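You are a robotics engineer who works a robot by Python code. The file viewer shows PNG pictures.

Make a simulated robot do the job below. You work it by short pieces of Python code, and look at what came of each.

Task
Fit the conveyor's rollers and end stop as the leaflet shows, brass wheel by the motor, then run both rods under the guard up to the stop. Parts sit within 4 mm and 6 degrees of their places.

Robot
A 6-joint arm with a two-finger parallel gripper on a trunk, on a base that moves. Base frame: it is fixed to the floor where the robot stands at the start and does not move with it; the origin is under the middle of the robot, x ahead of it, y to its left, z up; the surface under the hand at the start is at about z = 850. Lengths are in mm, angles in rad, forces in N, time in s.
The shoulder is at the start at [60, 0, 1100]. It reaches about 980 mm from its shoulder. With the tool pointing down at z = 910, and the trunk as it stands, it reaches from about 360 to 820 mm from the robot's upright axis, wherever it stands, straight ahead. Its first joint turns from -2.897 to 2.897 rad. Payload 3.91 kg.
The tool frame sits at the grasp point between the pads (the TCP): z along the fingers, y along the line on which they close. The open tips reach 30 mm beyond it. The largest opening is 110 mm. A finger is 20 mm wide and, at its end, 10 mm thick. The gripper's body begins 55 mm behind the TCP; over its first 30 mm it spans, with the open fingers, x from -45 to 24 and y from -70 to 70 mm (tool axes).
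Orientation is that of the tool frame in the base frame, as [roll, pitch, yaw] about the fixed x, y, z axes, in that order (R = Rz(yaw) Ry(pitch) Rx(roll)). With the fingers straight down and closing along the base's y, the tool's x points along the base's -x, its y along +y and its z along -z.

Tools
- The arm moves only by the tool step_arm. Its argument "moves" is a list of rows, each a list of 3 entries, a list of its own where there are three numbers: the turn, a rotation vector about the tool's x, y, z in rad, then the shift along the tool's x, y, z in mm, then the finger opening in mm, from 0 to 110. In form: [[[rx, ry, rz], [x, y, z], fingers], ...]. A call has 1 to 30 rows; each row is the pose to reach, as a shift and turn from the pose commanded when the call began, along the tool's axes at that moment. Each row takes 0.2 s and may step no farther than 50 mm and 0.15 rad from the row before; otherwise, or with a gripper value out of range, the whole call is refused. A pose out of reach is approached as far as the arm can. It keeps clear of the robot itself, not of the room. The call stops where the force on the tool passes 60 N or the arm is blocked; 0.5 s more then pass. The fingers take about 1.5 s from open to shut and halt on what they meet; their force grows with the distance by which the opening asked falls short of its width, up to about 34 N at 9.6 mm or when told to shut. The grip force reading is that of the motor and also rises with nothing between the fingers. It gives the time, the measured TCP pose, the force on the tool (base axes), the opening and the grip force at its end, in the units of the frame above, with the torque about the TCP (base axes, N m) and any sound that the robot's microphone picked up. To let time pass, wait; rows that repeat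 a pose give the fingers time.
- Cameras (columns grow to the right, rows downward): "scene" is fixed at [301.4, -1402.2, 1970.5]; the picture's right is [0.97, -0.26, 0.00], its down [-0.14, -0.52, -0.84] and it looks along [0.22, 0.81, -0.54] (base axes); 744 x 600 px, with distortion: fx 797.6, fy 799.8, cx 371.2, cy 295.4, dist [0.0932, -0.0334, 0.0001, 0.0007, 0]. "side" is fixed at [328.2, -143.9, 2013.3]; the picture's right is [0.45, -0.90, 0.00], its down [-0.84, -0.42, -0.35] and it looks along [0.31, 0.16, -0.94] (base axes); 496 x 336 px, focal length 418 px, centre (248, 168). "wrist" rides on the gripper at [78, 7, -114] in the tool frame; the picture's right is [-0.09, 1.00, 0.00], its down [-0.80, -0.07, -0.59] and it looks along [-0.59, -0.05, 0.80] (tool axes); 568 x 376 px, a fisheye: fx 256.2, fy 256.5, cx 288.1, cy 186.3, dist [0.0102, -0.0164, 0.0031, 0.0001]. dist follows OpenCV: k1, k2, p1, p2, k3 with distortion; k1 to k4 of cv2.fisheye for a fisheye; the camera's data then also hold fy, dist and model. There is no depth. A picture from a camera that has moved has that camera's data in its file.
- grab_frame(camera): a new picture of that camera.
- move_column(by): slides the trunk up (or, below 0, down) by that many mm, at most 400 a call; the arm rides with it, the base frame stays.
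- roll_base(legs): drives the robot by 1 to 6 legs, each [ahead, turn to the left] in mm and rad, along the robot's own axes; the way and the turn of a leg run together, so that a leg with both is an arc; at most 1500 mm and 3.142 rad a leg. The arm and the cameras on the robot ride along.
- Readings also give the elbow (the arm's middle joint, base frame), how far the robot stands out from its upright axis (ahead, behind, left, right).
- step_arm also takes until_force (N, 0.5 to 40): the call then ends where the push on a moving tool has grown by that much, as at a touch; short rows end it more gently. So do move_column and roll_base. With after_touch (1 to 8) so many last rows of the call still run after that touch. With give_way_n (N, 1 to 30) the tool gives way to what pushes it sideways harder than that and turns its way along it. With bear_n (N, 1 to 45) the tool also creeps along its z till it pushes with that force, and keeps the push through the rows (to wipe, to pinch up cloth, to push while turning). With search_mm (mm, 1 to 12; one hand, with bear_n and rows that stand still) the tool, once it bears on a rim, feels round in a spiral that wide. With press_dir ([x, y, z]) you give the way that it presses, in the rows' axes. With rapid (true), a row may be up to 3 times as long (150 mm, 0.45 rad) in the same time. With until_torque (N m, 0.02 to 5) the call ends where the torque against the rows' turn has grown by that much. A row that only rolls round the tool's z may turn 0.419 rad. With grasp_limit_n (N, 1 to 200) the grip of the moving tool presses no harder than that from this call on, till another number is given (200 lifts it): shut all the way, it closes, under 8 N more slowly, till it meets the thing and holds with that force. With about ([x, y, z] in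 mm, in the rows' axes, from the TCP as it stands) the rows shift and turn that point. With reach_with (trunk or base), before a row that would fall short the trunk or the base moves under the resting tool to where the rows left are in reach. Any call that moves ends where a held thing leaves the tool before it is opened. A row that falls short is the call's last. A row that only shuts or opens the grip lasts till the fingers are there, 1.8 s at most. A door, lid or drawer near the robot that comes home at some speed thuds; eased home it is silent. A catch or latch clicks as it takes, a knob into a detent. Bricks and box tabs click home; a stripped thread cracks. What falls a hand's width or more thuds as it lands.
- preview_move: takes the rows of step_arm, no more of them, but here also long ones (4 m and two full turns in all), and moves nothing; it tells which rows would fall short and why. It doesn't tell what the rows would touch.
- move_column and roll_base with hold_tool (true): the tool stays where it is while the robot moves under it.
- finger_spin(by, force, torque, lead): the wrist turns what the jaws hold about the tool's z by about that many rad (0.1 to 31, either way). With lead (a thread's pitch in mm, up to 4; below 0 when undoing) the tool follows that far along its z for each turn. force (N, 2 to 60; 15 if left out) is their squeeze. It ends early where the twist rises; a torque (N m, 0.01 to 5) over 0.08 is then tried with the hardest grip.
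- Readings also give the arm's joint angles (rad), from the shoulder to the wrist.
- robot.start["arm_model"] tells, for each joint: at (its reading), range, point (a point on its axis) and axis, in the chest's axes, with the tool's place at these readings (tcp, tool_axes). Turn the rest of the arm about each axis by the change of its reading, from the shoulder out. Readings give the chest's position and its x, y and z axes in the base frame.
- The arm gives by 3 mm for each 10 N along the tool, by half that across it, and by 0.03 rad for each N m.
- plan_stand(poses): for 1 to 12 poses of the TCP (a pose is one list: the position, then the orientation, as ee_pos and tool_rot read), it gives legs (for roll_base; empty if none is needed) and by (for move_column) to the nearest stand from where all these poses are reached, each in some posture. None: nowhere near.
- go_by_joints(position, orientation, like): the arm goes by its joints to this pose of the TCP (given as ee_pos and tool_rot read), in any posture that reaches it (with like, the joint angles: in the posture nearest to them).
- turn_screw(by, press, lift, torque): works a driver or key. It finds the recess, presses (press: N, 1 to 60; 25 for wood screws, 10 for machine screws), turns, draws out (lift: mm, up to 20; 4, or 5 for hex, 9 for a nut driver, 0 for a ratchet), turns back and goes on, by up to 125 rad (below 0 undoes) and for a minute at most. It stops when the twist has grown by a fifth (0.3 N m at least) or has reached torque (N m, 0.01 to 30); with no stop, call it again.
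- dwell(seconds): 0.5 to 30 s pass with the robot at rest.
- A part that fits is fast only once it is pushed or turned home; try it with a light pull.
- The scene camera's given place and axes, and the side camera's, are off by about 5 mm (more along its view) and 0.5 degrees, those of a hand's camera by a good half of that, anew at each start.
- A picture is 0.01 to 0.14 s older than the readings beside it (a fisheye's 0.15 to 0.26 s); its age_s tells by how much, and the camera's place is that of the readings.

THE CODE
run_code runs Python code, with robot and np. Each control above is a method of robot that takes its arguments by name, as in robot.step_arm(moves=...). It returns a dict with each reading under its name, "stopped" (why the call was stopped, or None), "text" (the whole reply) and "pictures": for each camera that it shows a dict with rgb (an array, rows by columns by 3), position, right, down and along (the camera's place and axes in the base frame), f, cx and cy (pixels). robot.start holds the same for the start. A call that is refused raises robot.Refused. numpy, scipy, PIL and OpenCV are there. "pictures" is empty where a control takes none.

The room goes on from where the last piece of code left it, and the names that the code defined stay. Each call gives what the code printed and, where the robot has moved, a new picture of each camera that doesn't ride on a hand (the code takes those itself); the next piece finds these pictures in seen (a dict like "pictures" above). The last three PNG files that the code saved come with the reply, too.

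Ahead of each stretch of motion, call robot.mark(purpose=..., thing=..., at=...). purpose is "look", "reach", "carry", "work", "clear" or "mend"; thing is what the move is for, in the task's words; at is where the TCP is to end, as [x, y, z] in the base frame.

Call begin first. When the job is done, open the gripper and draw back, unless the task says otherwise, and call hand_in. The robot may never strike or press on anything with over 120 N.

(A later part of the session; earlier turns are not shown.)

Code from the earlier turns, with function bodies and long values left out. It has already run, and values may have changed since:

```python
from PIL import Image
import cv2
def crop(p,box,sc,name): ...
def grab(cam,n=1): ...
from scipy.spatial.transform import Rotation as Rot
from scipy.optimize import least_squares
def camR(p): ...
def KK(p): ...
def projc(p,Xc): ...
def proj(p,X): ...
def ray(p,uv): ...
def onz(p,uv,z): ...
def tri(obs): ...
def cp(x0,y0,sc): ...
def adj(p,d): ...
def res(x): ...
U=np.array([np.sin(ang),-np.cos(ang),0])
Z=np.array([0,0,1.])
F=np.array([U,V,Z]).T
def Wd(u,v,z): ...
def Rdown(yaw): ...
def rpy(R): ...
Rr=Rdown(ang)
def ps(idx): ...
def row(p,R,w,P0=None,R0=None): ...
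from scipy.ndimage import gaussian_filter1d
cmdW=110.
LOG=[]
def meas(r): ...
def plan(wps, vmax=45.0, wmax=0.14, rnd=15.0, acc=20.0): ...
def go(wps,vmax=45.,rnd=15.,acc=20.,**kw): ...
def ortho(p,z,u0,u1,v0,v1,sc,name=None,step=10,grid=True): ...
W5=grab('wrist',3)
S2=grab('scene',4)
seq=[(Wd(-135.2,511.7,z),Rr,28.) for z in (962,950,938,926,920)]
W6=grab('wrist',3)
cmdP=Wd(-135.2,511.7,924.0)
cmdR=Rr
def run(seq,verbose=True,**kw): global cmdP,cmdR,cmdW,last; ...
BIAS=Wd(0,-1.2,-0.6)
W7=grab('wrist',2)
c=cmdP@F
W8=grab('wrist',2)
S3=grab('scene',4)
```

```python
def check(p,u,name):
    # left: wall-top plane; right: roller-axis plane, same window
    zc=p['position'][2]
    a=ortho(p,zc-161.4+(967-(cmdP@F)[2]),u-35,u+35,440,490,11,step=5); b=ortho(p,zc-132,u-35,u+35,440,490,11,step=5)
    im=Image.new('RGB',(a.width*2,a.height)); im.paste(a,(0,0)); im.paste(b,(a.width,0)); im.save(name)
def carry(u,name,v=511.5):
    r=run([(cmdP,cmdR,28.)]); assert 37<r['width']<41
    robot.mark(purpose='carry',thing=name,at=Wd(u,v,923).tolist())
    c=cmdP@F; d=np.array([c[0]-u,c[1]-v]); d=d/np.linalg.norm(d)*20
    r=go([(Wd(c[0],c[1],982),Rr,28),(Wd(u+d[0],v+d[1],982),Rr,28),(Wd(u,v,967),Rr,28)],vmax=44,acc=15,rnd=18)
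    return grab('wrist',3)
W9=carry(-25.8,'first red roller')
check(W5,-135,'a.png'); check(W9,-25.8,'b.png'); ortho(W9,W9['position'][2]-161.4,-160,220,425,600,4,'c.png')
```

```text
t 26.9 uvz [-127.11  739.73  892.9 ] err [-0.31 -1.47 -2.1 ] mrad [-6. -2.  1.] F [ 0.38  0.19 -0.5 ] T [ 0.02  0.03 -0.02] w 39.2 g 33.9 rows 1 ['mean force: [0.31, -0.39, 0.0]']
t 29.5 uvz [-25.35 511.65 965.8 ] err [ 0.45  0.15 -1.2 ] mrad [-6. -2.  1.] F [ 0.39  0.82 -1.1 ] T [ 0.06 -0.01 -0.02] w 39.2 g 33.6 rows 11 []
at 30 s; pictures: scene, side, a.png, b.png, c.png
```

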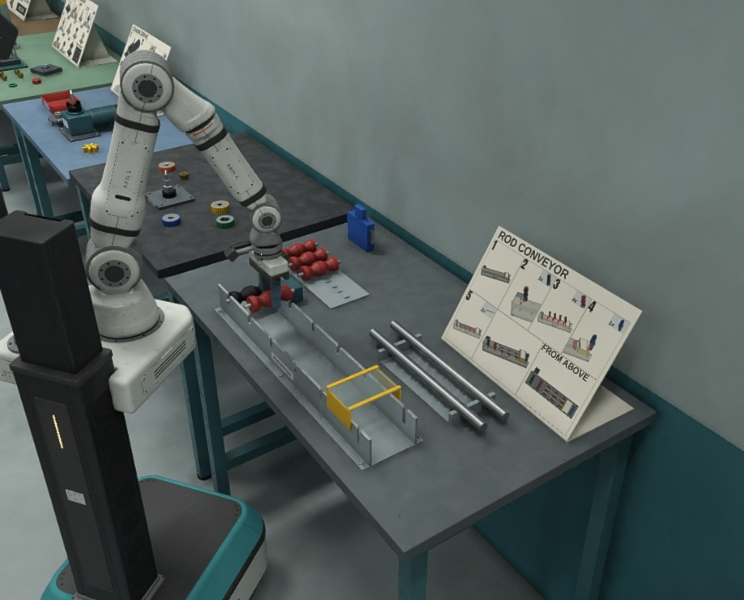

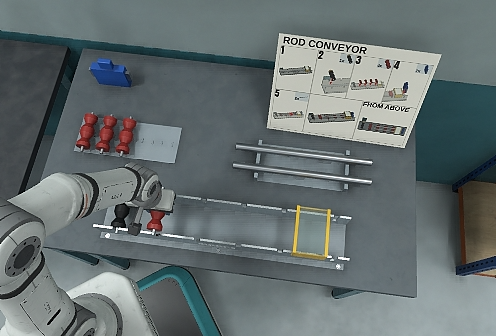

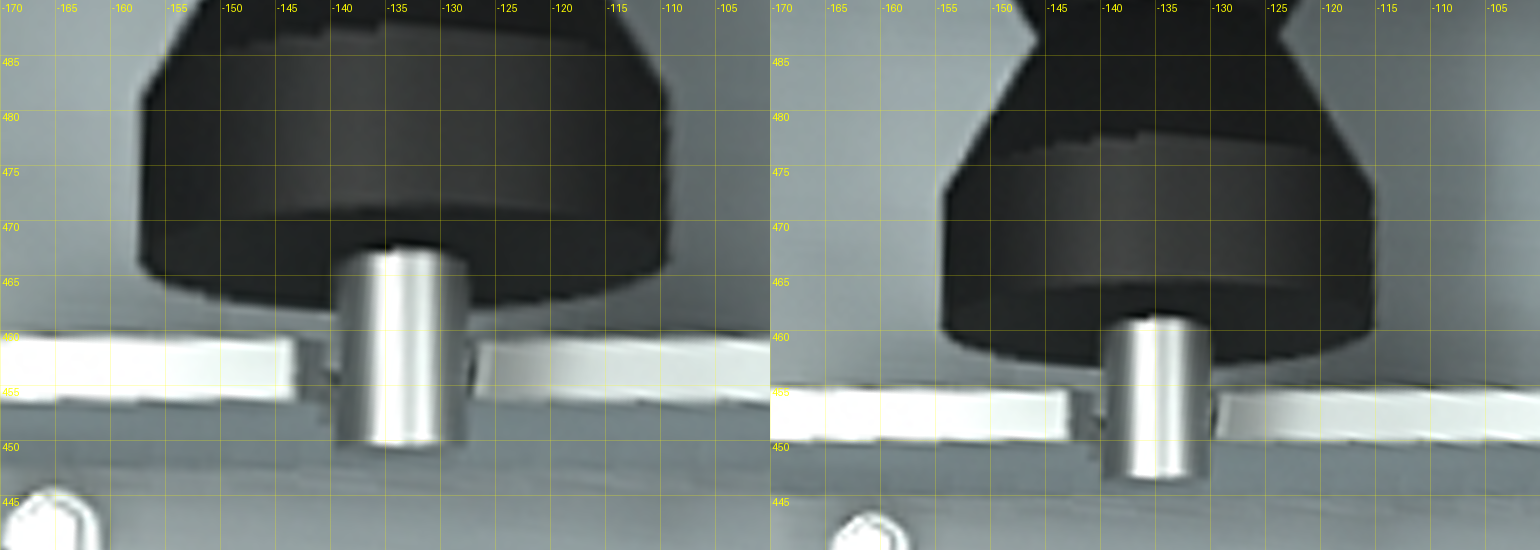

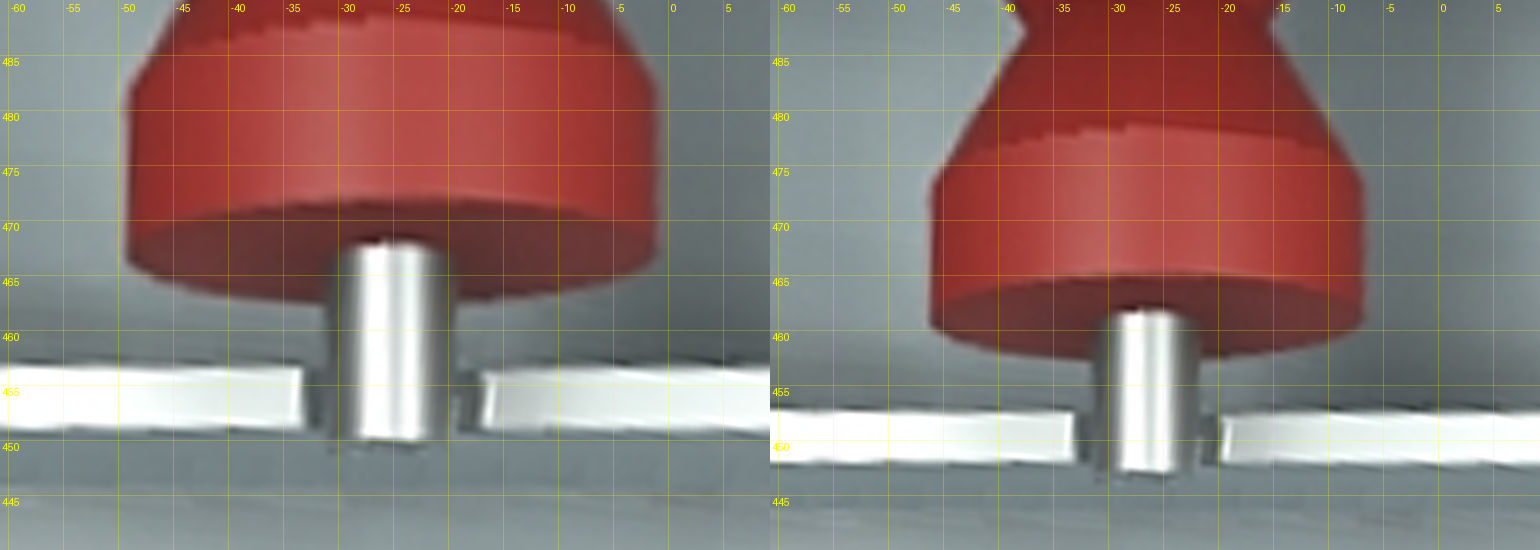

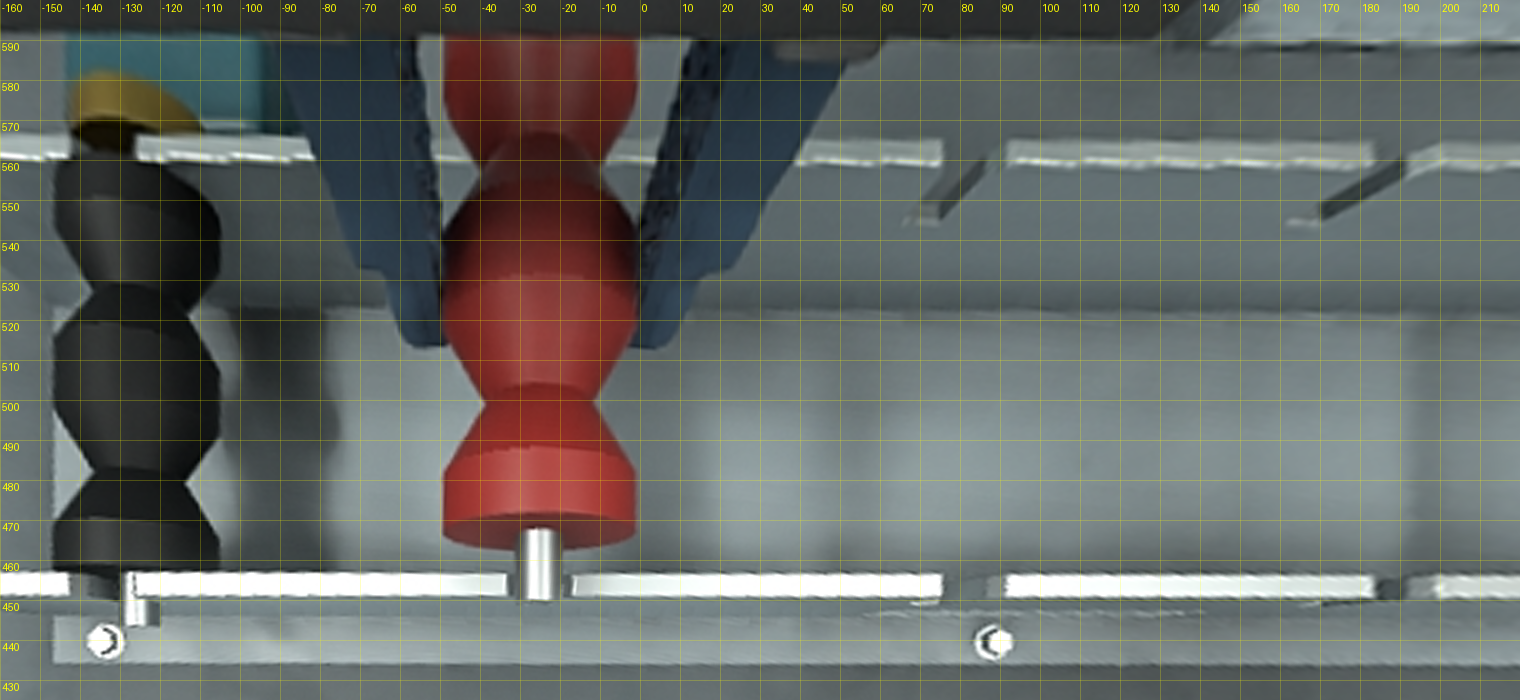

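```python
def samp(p,UVZ):
    sh=UVZ.shape[:-1]; m=proj(p,UVZ.reshape(-1,3)@F.T).astype(np.float32)
    from scipy.ndimage import map_coordinates
    return np.stack([map_coordinates(p['rgb'][...,c].astype(float),[m[:,1],m[:,0]],order=1,mode='nearest') for c in range(3)],-1).reshape(*sh,3)
def patch(p,us,vs,z):
    uu,vv=np.meshgrid(us,vs,indexing='ij'); return samp(p,np.stack([uu,vv,np.full(uu.shape,z)],-1))
def edge(x,y,sign,sg=4):
    g=gaussian_filter1d(y,sg,order=1)*sign; return x[np.argmax(g)]
def slotmeas(p,u,zt,verbose=True):
    c=p['position']@F; zw=c[2]-161.4+(967-zt)
    vs=np.arange(448,464,.1); us=np.r_[np.arange(u-40,u-26,.5),np.arange(u+27,u+41,.5)]
    y=patch(p,us,vs,zw).mean((0,2)); vo,vi=edge(vs,y,1),edge(vs,y,-1); vm=(vo+vi)/2
    ul=np.arange(u-14,u-5.5,.1); a=edge(ul,patch(p,ul,vm+np.arange(-1.5,1.6,.5),zw).mean((1,2)),-1)
    ur=np.arange(u+5.5,u+14,.1); b=edge(ur,patch(p,ur,vm+np.arange(-1.5,1.6,.5),zw).mean((1,2)),1)
    zr=c[2]-132; vv=c[1]+np.arange(29,37,.5)
    ul=np.arange(u-25,u-14,.1); ra=edge(ul,patch(p,ul,vv,zr)[...,1].mean(1),-1)
    ur=np.arange(u+14,u+25,.1); rb=edge(ur,patch(p,ur,vv,zr)[...,1].mean(1),1)
    um=(ra+rb)/2; vs=c[1]+np.arange(20,33,.1)
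    vf=edge(vs,patch(p,um+np.arange(-1.5,1.1,.5),vs,zr+4.8)[...,1].mean(0),-1)
    out=dict(wall_mid=vm,thick=vi-vo,slot=(a+b)/2,slotw=b-a,ru=um,rd=rb-ra,face=vf,gap=vf-(vm+3),du=(a+b)/2-um,face_rel=vf-c[1])
    if verbose: print({k:round(float(v),2) for k,v in out.items()})
    return out
slotmeas(W5,-135,967); slotmeas(W6,-135,924); slotmeas(W7,-135,924); m=slotmeas(W9,-25.8,967)
for p,ur in [(W5,(-62,-40)),(W5,(-10,60)),(W9,(-120,-90)),(W9,(45,70))]:
    zw=p['position'][2]-161.4
    vs=np.arange(448,464,.1); y=patch(p,np.arange(*ur,.5),vs,zw).mean((0,2)); a,b=edge(vs,y,1),edge(vs,y,-1)
    vs=np.arange(555,574,.1); y=patch(p,np.arange(*ur,.5),vs,zw).mean((0,2)); c_=edge(vs,y,1); k=vs>c_+4; d_=edge(vs[k],y[k],-1)
    print(a,b,c_,d_,'inner',c_-b,'outer',d_-a)
crop(W9,(360,160,440,230),14,'a.png')
```

```text
{'wall_mid': 456.4, 'thick': 5.6, 'slot': -134.95, 'slotw': 16.7, 'ru': -134.65, 'rd': 39.3, 'face': 460.0, 'gap': 0.6, 'du': -0.3, 'face_rel': 26.6}
{'wall_mid': 455.8, 'thick': 5.4, 'slot': -135.3, 'slotw': 16.6, 'ru': -135.05, 'rd': 39.3, 'face': 460.17, 'gap': 1.37, 'du': -0.25, 'face_rel': 26.3}
{'wall_mid': 456.25, 'thick': 5.5, 'slot': -135.25, 'slotw': 16.7, 'ru': -135.05, 'rd': 39.5, 'face': 460.2, 'gap': 0.95, 'du': -0.2, 'face_rel': 26.2}
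{'wall_mid': 453.8, 'thick': 5.6, 'slot': -25.1, 'slotw': 16.6, 'ru': -26.5, 'rd': 39.4, 'face': 460.58, 'gap': 3.78, 'du': 1.4, 'face_rel': 26.4}
453.50000000000125 459.1000000000025 562.6000000000017 568.6000000000031 inner 103.4999999999992 outer 115.10000000000184
453.4000000000012 458.9000000000025 561.9000000000016 568.200000000003 inner 102.99999999999909 outer 114.80000000000177
451.1000000000007 456.900000000002 559.7000000000011 566.0000000000025 inner 102.79999999999905 outer 114.9000000000018
450.80000000000064 456.4000000000019 558.8000000000009 564.8000000000022 inner 102.39999999999895 outer 114.00000000000159
at 30 s; pictures: a.png
```

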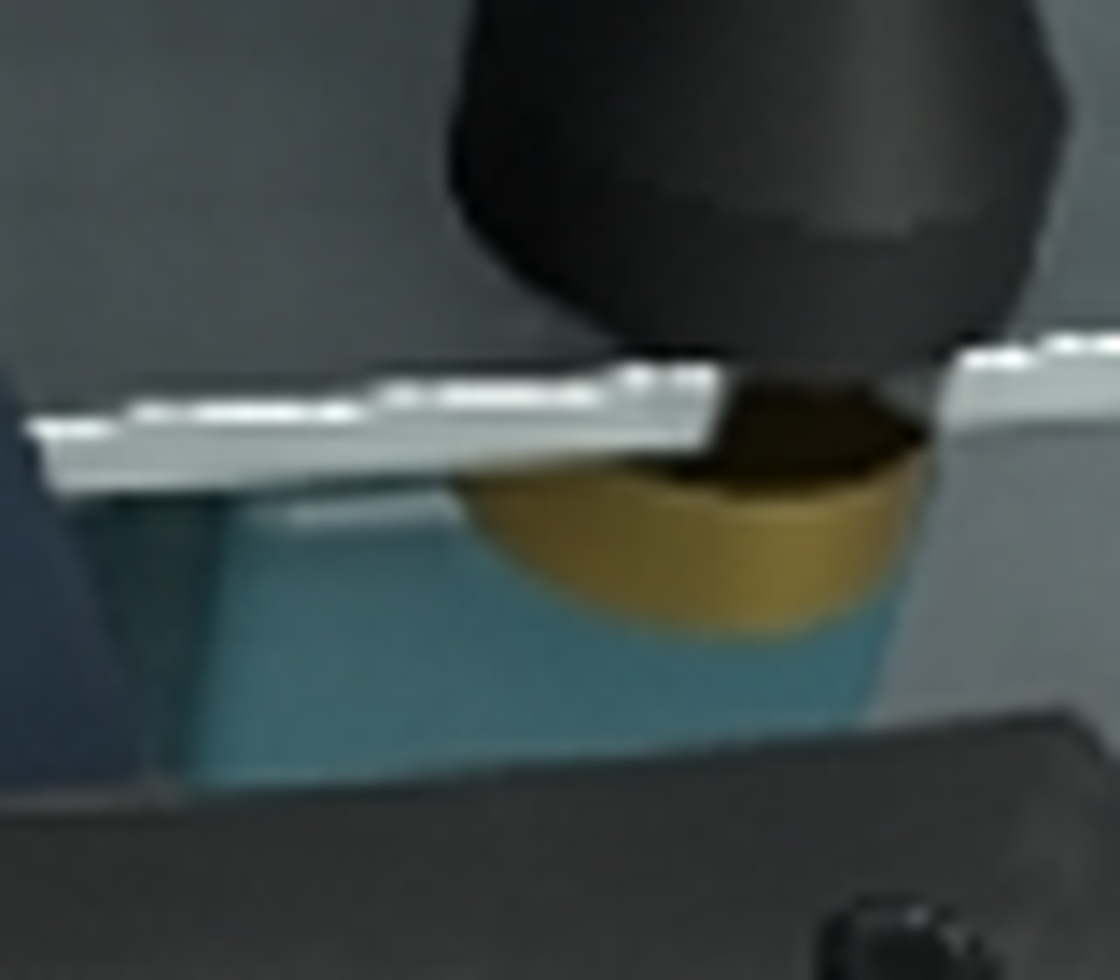

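```python
def lower(m,u):
    c=cmdP@F; uu=c[0]+m['du']; vv=c[1]+1.4-m['gap']
    assert abs(m['du'])<4 and abs(1.4-m['gap'])<4 and 15.5<m['slotw']<18 and 38.5<m['rd']<40.5
    if abs(1.4-m['gap'])>1.5:
        run([(Wd(uu,vv,961),Rr,28.)])
        m=slotmeas(grab('wrist',2),u,961); assert abs(m['du'])<2.5 and abs(1.4-m['gap'])<2
        uu+=m['du']*.7; vv+=(1.4-m['gap'])*.8; zs=(959,947,935,926,921)
    else: zs=(962,950,938,926,921)
    r=run([(Wd(uu,vv,z),Rr,28.) for z in zs],until_force=4)
    p=grab('wrist',2); slotmeas(p,u,(cmdP@F)[2]); return p
W10=lower(m,-25.8); crop(W10,(100,0,500,260),3,'c.png')
```

```text
t 30.2 uvz [-25.59 509.41 960.6 ] err [-1.19  0.29 -0.4 ] mrad [-6. -2.  1.] F [-0.09  0.35 -1.2 ] T [ 0.02 -0.02  0.  ] w 39.2 g 33.3 rows 1 []
{'wall_mid': 455.75, 'thick': 5.5, 'slot': -25.4, 'slotw': 16.6, 'ru': -24.8, 'rd': 39.4, 'face': 458.68, 'gap': -0.07, 'du': -0.6, 'face_rel': 26.5}
t 31.3 uvz [-26.35 509.35 957.9 ] err [-1.53 -0.95 -0.6 ] mrad [-6. -2.  1.] F [ 0.07  0.19 -1.7 ] T [0.   0.01 0.  ] w 39.2 g 34.0 rows 5 ["stopped in row 2: the force on the tool changed by as much as was asked; the commanded pose now lies on the row's line, as far along as the tool got"]
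{'wall_mid': 455.65, 'thick': 5.5, 'slot': -25.45, 'slotw': 16.7, 'ru': -25.4, 'rd': 40.6, 'face': 460.57, 'gap': 1.92, 'du': -0.05, 'face_rel': 28.2}
at 31 s; pictures: scene, side, c.png
```

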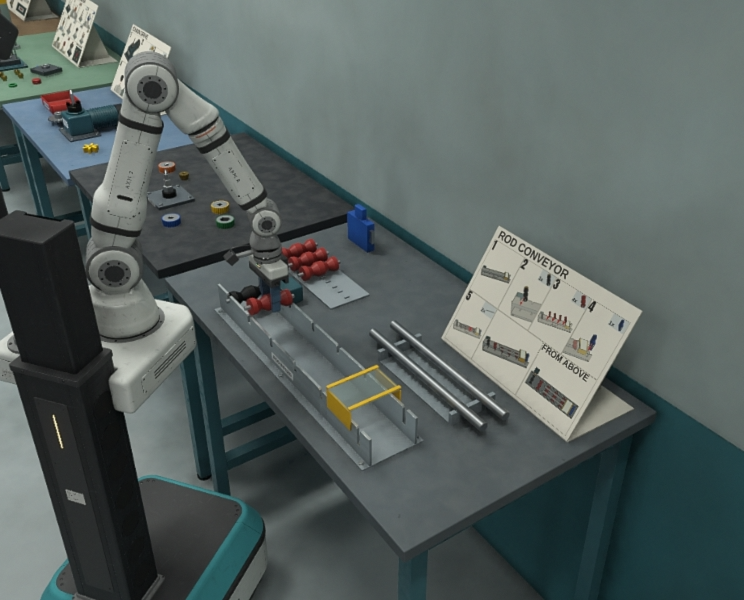

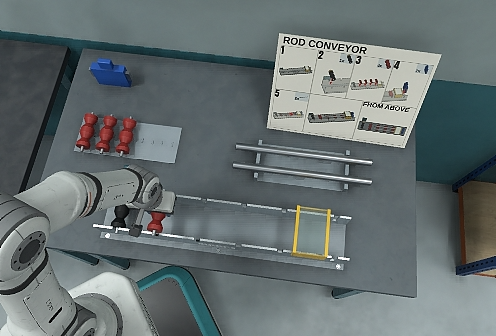

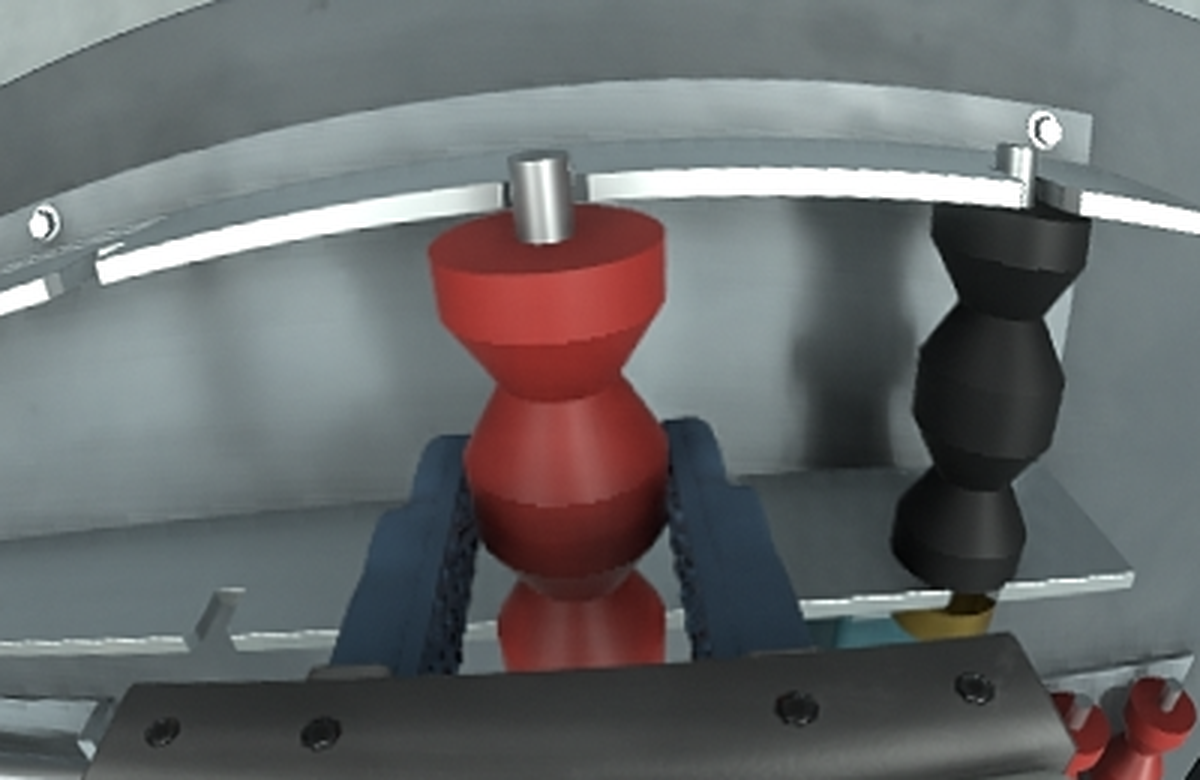

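```python
W11=grab('wrist',3)
print([p['age_s'] for p in (W5,W6,W7,W8,W9,W10,W11)],np.abs(W11['rgb'].astype(float)-W10['rgb']).mean())
slotmeas(W11,-25.8,958.5)
def rays(p,uv):
    uv=np.array(uv,float).reshape(-1,1,2); m=p.get('model')
    if m=='fisheye': n=cv2.fisheye.undistortPoints(uv,KK(p),np.array(p['dist']))[:,0]
    elif m=='radial': n=cv2.undistortPoints(uv,KK(p),np.array(p['dist']))[:,0]
    else: n=(uv[:,0]-[p['cx'],p['cy']])/p['f']
    d=np.c_[n,np.ones(len(n))]@camR(p).T; return d/np.linalg.norm(d,axis=1)[:,None]
def redcont(p,box=(230,55,335,215),k=6):
    a=p['rgb'].astype(np.float32)[box[1]:box[3],box[0]:box[2]]
    q=(a[...,0]-a[...,1])/(a[...,0]+a[...,1]+20); q=cv2.resize(q,None,fx=k,fy=k,interpolation=cv2.INTER_LINEAR)
    cs,_=cv2.findContours((q>.16).astype(np.uint8),cv2.RETR_EXTERNAL,cv2.CHAIN_APPROX_NONE); c=max(cs,key=len)[::6,0]
    c=(c+.5)/k-.5+box[:2]
    return c[(c[:,1]<box[3]-2)&~((abs(c[:,0]-280)<14)&(c[:,1]<90))]
def rollres(x,o,D,shape):
    C=x[:3]; a=np.array([np.sin(x[3]),np.cos(x[3])*np.cos(x[4]),np.sin(x[4])]); a/=np.linalg.norm(a)
    t=np.arange(105,200,.25); X=o+D[:,None]*t[None,:,None]-C; sx=X@a; rho=np.linalg.norm(X-sx[...,None]*a,axis=-1)
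    R0,rg,g,h=shape
    rr=np.interp(abs(sx),[0,g-h,g,g+h,60],[R0,R0,rg,R0,R0])
    return np.maximum(rho-rr,abs(sx)-50).min(1)
def rollfit(p,shape=None):
    o=p['position']@F; D=rays(p,redcont(p))@F; x0=np.r_[o+[6.5,76.5,-132],0,0]
    if shape is None:
        so=least_squares(lambda x:np.r_[rollres(x[:5],o,D,x[5:]),(x[2]-x0[2])*5],np.r_[x0,19.7,10.7,23.7,14.5],loss='soft_l1',f_scale=.3,diff_step=None,x_scale=[1,1,1,.01,.01,1,1,1,1])
    else: so=least_squares(lambda x:rollres(x,o,D,shape),x0,loss='soft_l1',f_scale=.3,x_scale=[1,1,1,.01,.01])
    print('centre rel cam',so.x[:3]-o,'yaw,pitch deg',np.degrees(so.x[3:5]),so.x[5:],'rms',np.median(abs(so.fun)))
    return so.x
x9=rollfit(W9); shp=x9[5:]
rollfit(W8,shp); x11=rollfit(W11,shp)
S4=grab('scene',4); crop(S4,(220,260,320,340),11,'a.png')
```

```text
[0.228, 0.233, 0.231, 0.225, 0.215, 0.243, 0.243] 1.192140208270902
{'wall_mid': 455.65, 'thick': 5.5, 'slot': -25.45, 'slotw': 16.7, 'ru': -25.4, 'rd': 40.6, 'face': 460.57, 'gap': 1.92, 'du': -0.05, 'face_rel': 28.2}
centre rel cam [   6.08   76.56 -132.27] yaw,pitch deg [ 0.15 -0.25] [19.35 10.38 23.57 15.69] rms 0.2015612236823916
centre rel cam [   6.91   77.34 -132.27] yaw,pitch deg [0.46 0.92] [] rms 0.310227623360813
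centre rel cam [   6.36   76.7  -131.77] yaw,pitch deg [ 0.59 -4.7 ] [] rms 0.1587081578732814
at 31 s; pictures: a.png
```

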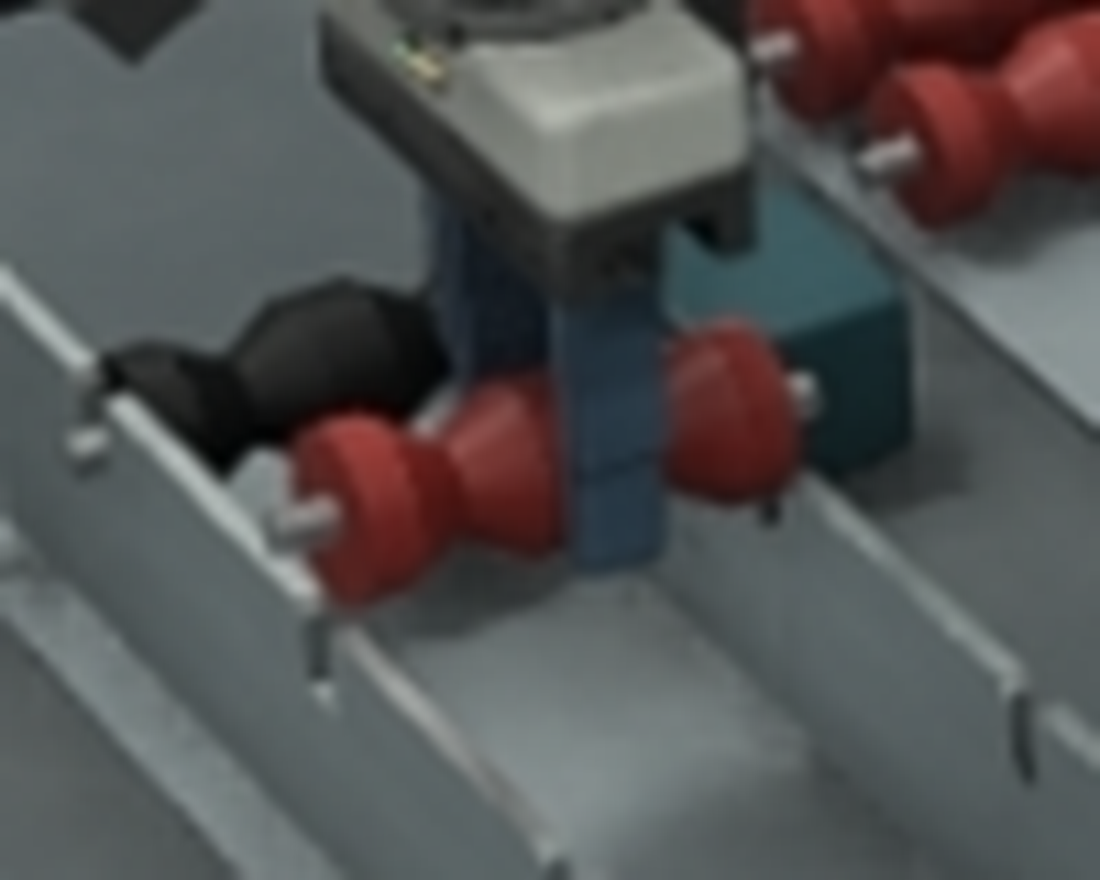

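```python
print(cmdP@F)
Rl=Rot.from_rotvec(U*np.radians(4.5)).as_matrix()
C=cmdP+Wd(0,0,-18); Pn=C+Wd(-0.1,1.3,2.5)+Rl@Wd(0,0,18)
robot.mark(purpose='mend',thing='first red roller',at=Pn.tolist())
run([(Pn,Rl@Rr,28.)]); robot.dwell(seconds=.5)
W12=grab('wrist',2); m=slotmeas(W12,-25.8,961-6.4); x=rollfit(W12,shp); print(x[:3],'centre - wall_mid',x[1]-m['wall_mid'],'du',m['slot']-x[0])
crop(W12,(100,0,500,260),3,'c.png')
```

```text
[-24.82 510.3  958.5 ]
t 32.1 uvz [-25.59 509.72 959.6 ] err [-0.67 -0.46 -1.34] mrad [-4. -1. -1.] F [ 0.09 -0.03 -0.8 ] T [ 0.01 -0.03  0.01] w 39.2 g 34.1 rows 1 []
{'wall_mid': 457.6, 'thick': 5.6, 'slot': -25.8, 'slotw': 16.8, 'ru': -25.85, 'rd': 30.1, 'face': 447.79, 'gap': -12.81, 'du': 0.05, 'face_rel': 22.8}
centre rel cam [   6.53   87.08 -125.48] yaw,pitch deg [ 0.71 -0.26] [] rms 0.14693623455762328
[-24.55 512.08 943.42] centre - wall_mid 54.4762183437299 du -1.248520307517797
at 33 s; pictures: scene, side, c.png
```

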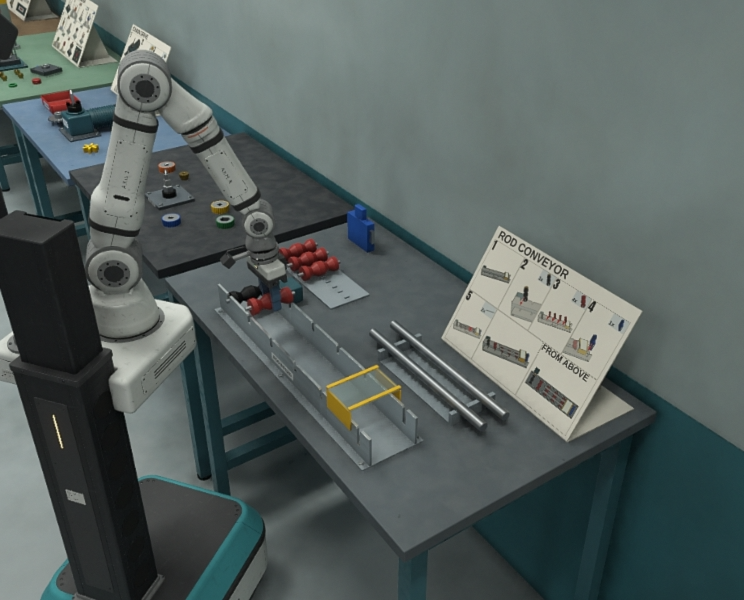

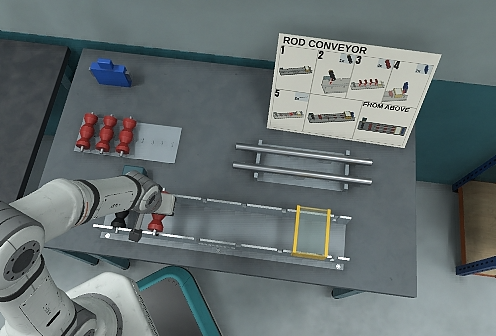

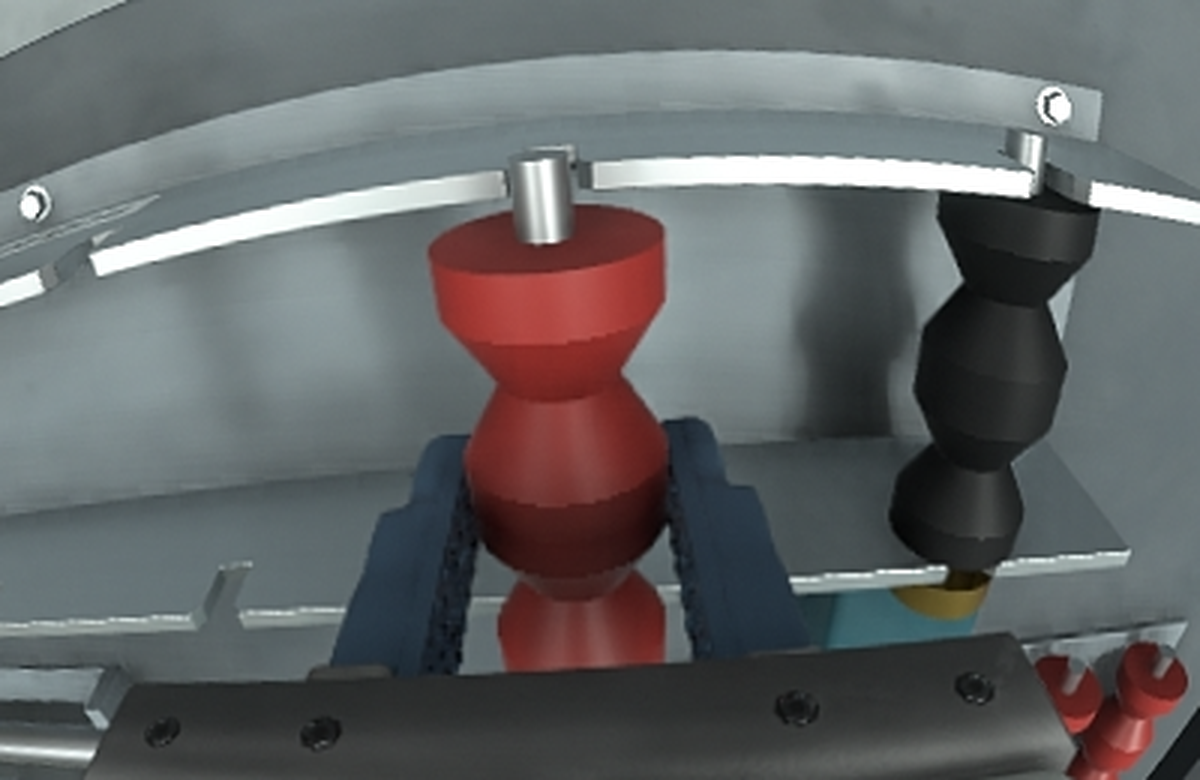

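```python
c=cmdP@F
robot.mark(purpose='carry',thing='first red roller',at=Wd(c[0]-.8,c[1],923).tolist())
r=run([(Wd(c[0]-.8,c[1],z),cmdR,28.) for z in (957,947,935,926,921)],until_force=4)
W13=grab('wrist',2); crop(W13,(100,0,500,260),3,'c.png')
S4=grab('scene',4); crop(S4,(220,260,320,340),11,'a.png')
```

```text
t 34.4 uvz [-25.59 509.41 937.1 ] err [ 0.13 -0.78 -0.6 ] mrad [-4.  2. -1.] F [-0.6  0.1 -2.1] T [-0.01 -0.02 -0.04] w 38.9 g 34.3 rows 5 ["stopped in row 4: the force on the tool changed by as much as was asked; the commanded pose now lies on the row's line, as far along as the tool got"]
at 34 s; pictures: scene, side, c.png, a.png
```

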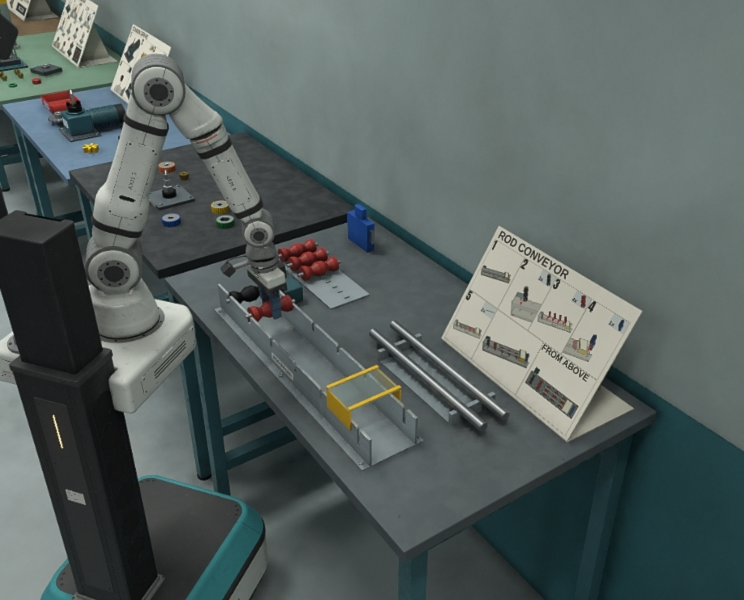

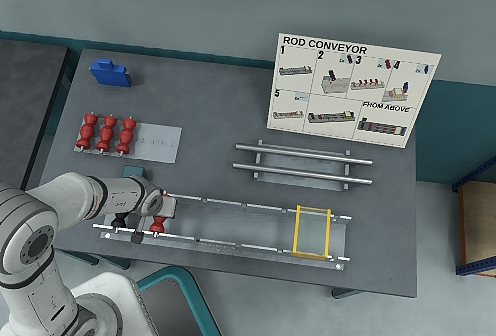

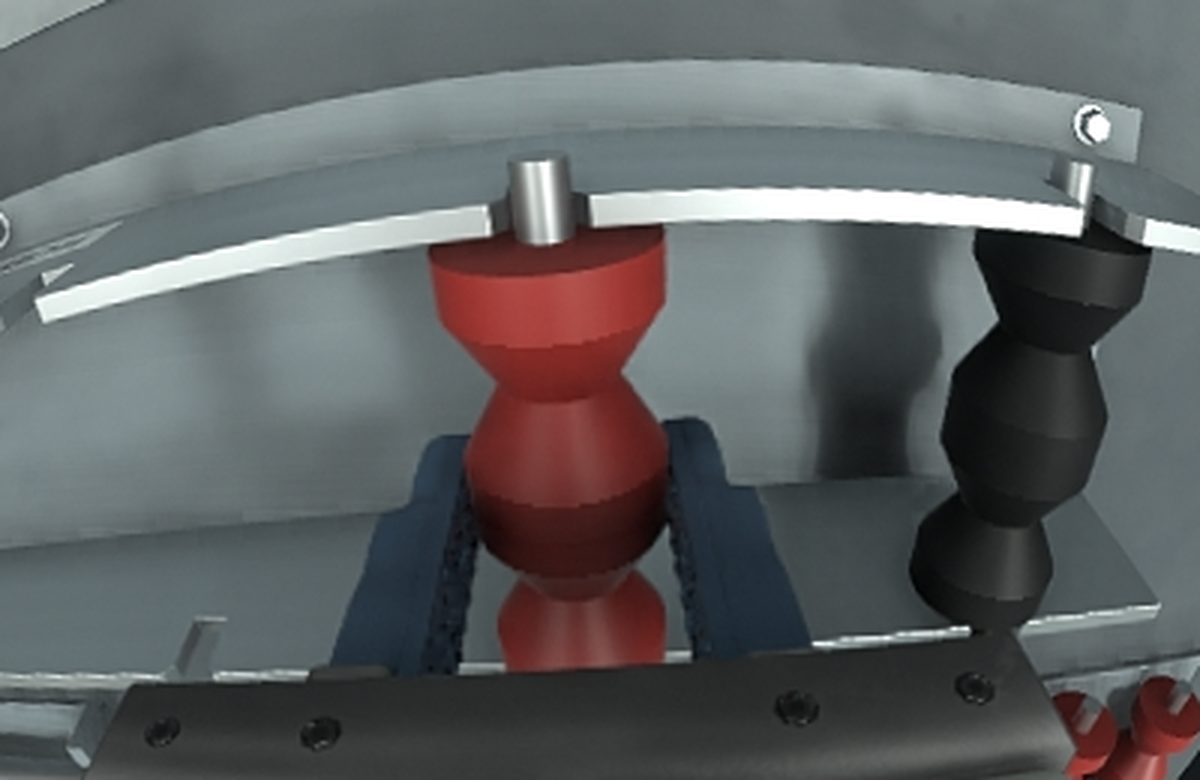

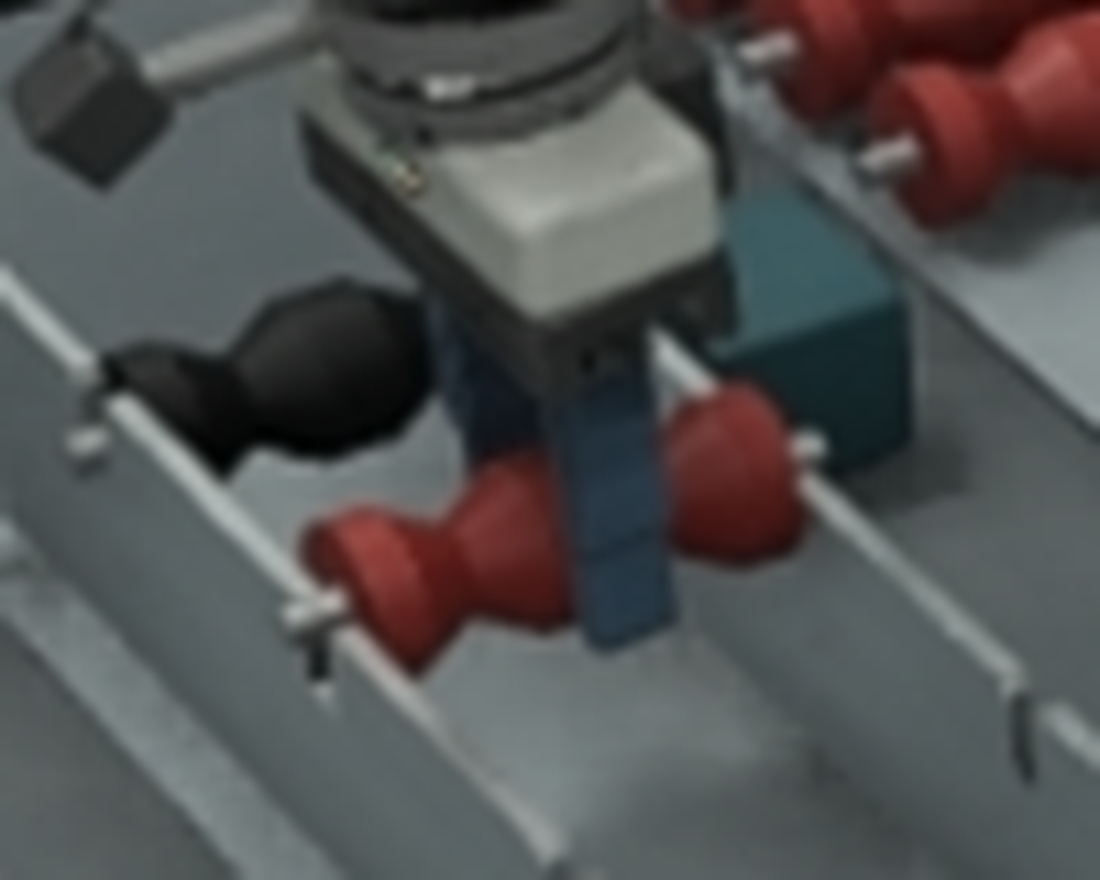

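```python
print(cmdP@F)
m=slotmeas(W13,-25.8,(cmdP@F)[2]-6.4); x=rollfit(W13,shp); print(x[:3],'centre - wall_mid',x[1]-m['wall_mid'],'du',m['slot']-x[0])
zw=W13['position'][2]-161.4+(967-((cmdP@F)[2]-6.4))
ortho(W13,zw,-55,5,440,480,20,'a.png',step=5)
ortho(W13,zw,-160,220,425,600,4,'c.png')
```

```text
[-25.72 510.19 937.7 ]
{'wall_mid': 456.9, 'thick': 5.4, 'slot': -24.35, 'slotw': 16.5, 'ru': -25.9, 'rd': 47.0, 'face': 446.13, 'gap': -13.77, 'du': 1.55, 'face_rel': 22.4}
centre rel cam [   6.56   87.99 -126.93] yaw,pitch deg [ 0.65 -0.67] [] rms 0.3599237823076713
[-24.21 511.71 917.87] centre - wall_mid 54.81278471935673 du -0.13553170316964724
at 34 s; pictures: a.png, c.png
```

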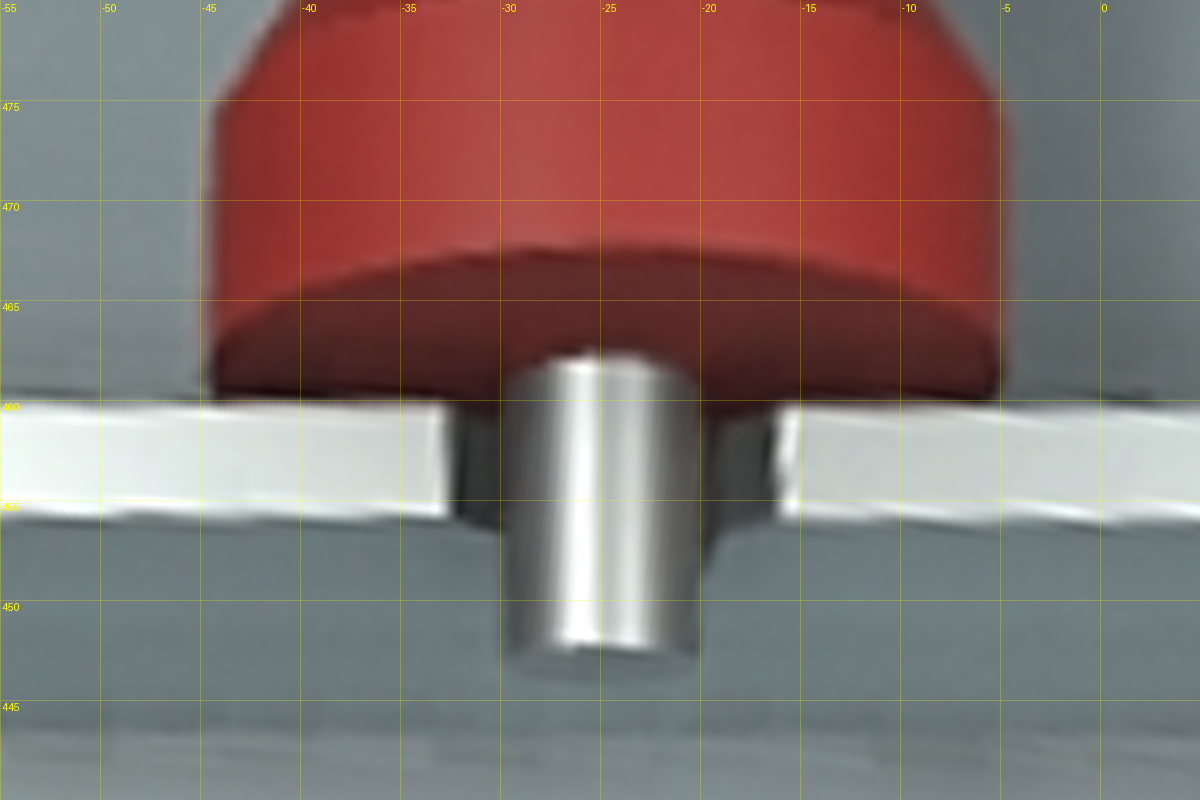

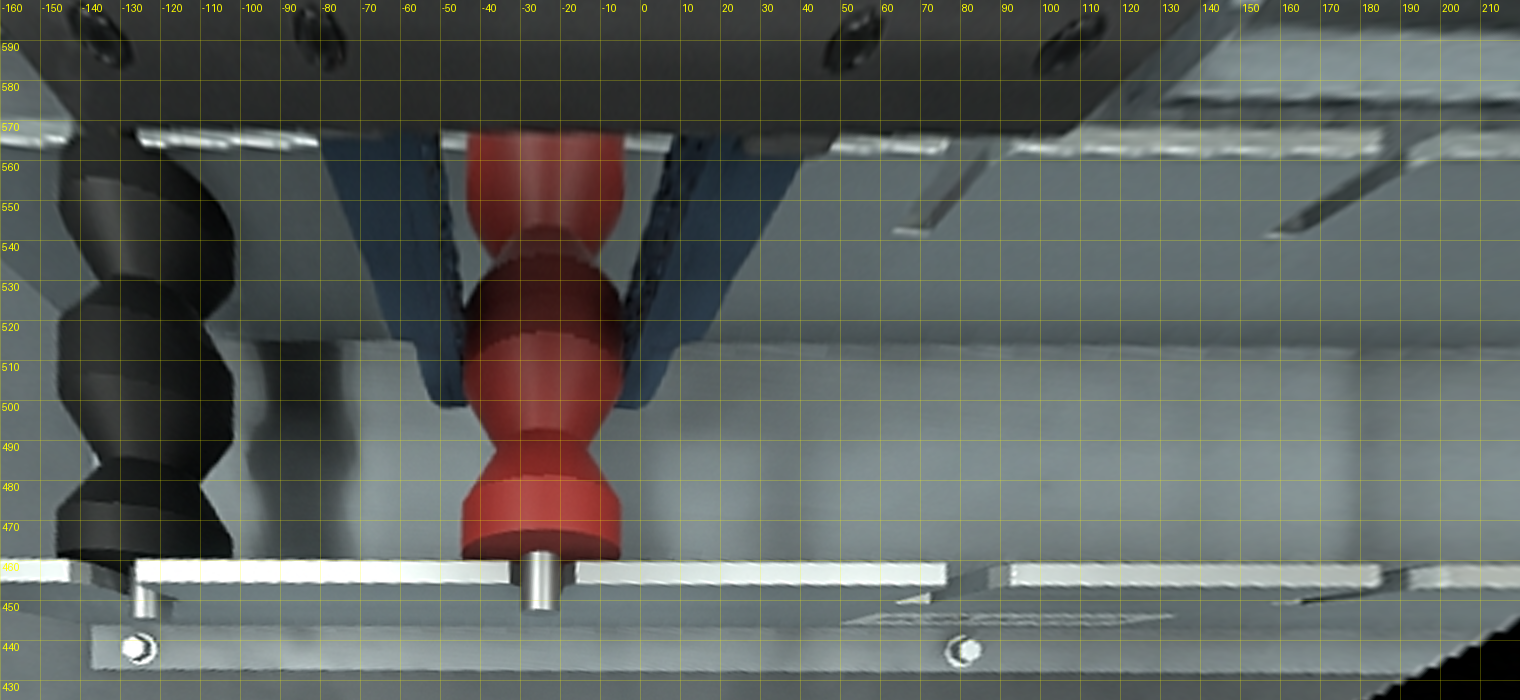

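```python
c=cmdP@F; Rn=Rot.from_rotvec(Z*np.radians(.45)).as_matrix()@cmdR
r=run([(Wd(c[0]+.25,c[1],z),Rn,28.) for z in (936,931,926,922.5)],until_force=10)
W14=grab('wrist',2); crop(W14,(100,0,500,260),3,'c.png')
S4=grab('scene',4); crop(S4,(220,260,320,340),11,'a.png')
```

```text
t 35.5 uvz [-24.99 509.31 923.  ] err [ 0.48 -0.88  0.5 ] mrad [-5. -1. -0.] F [ 0.16 -0.16 -0.8 ] T [0.04 0.01 0.05] w 39.2 g 33.5 rows 4 []
at 36 s; pictures: scene, side, c.png, a.png
```

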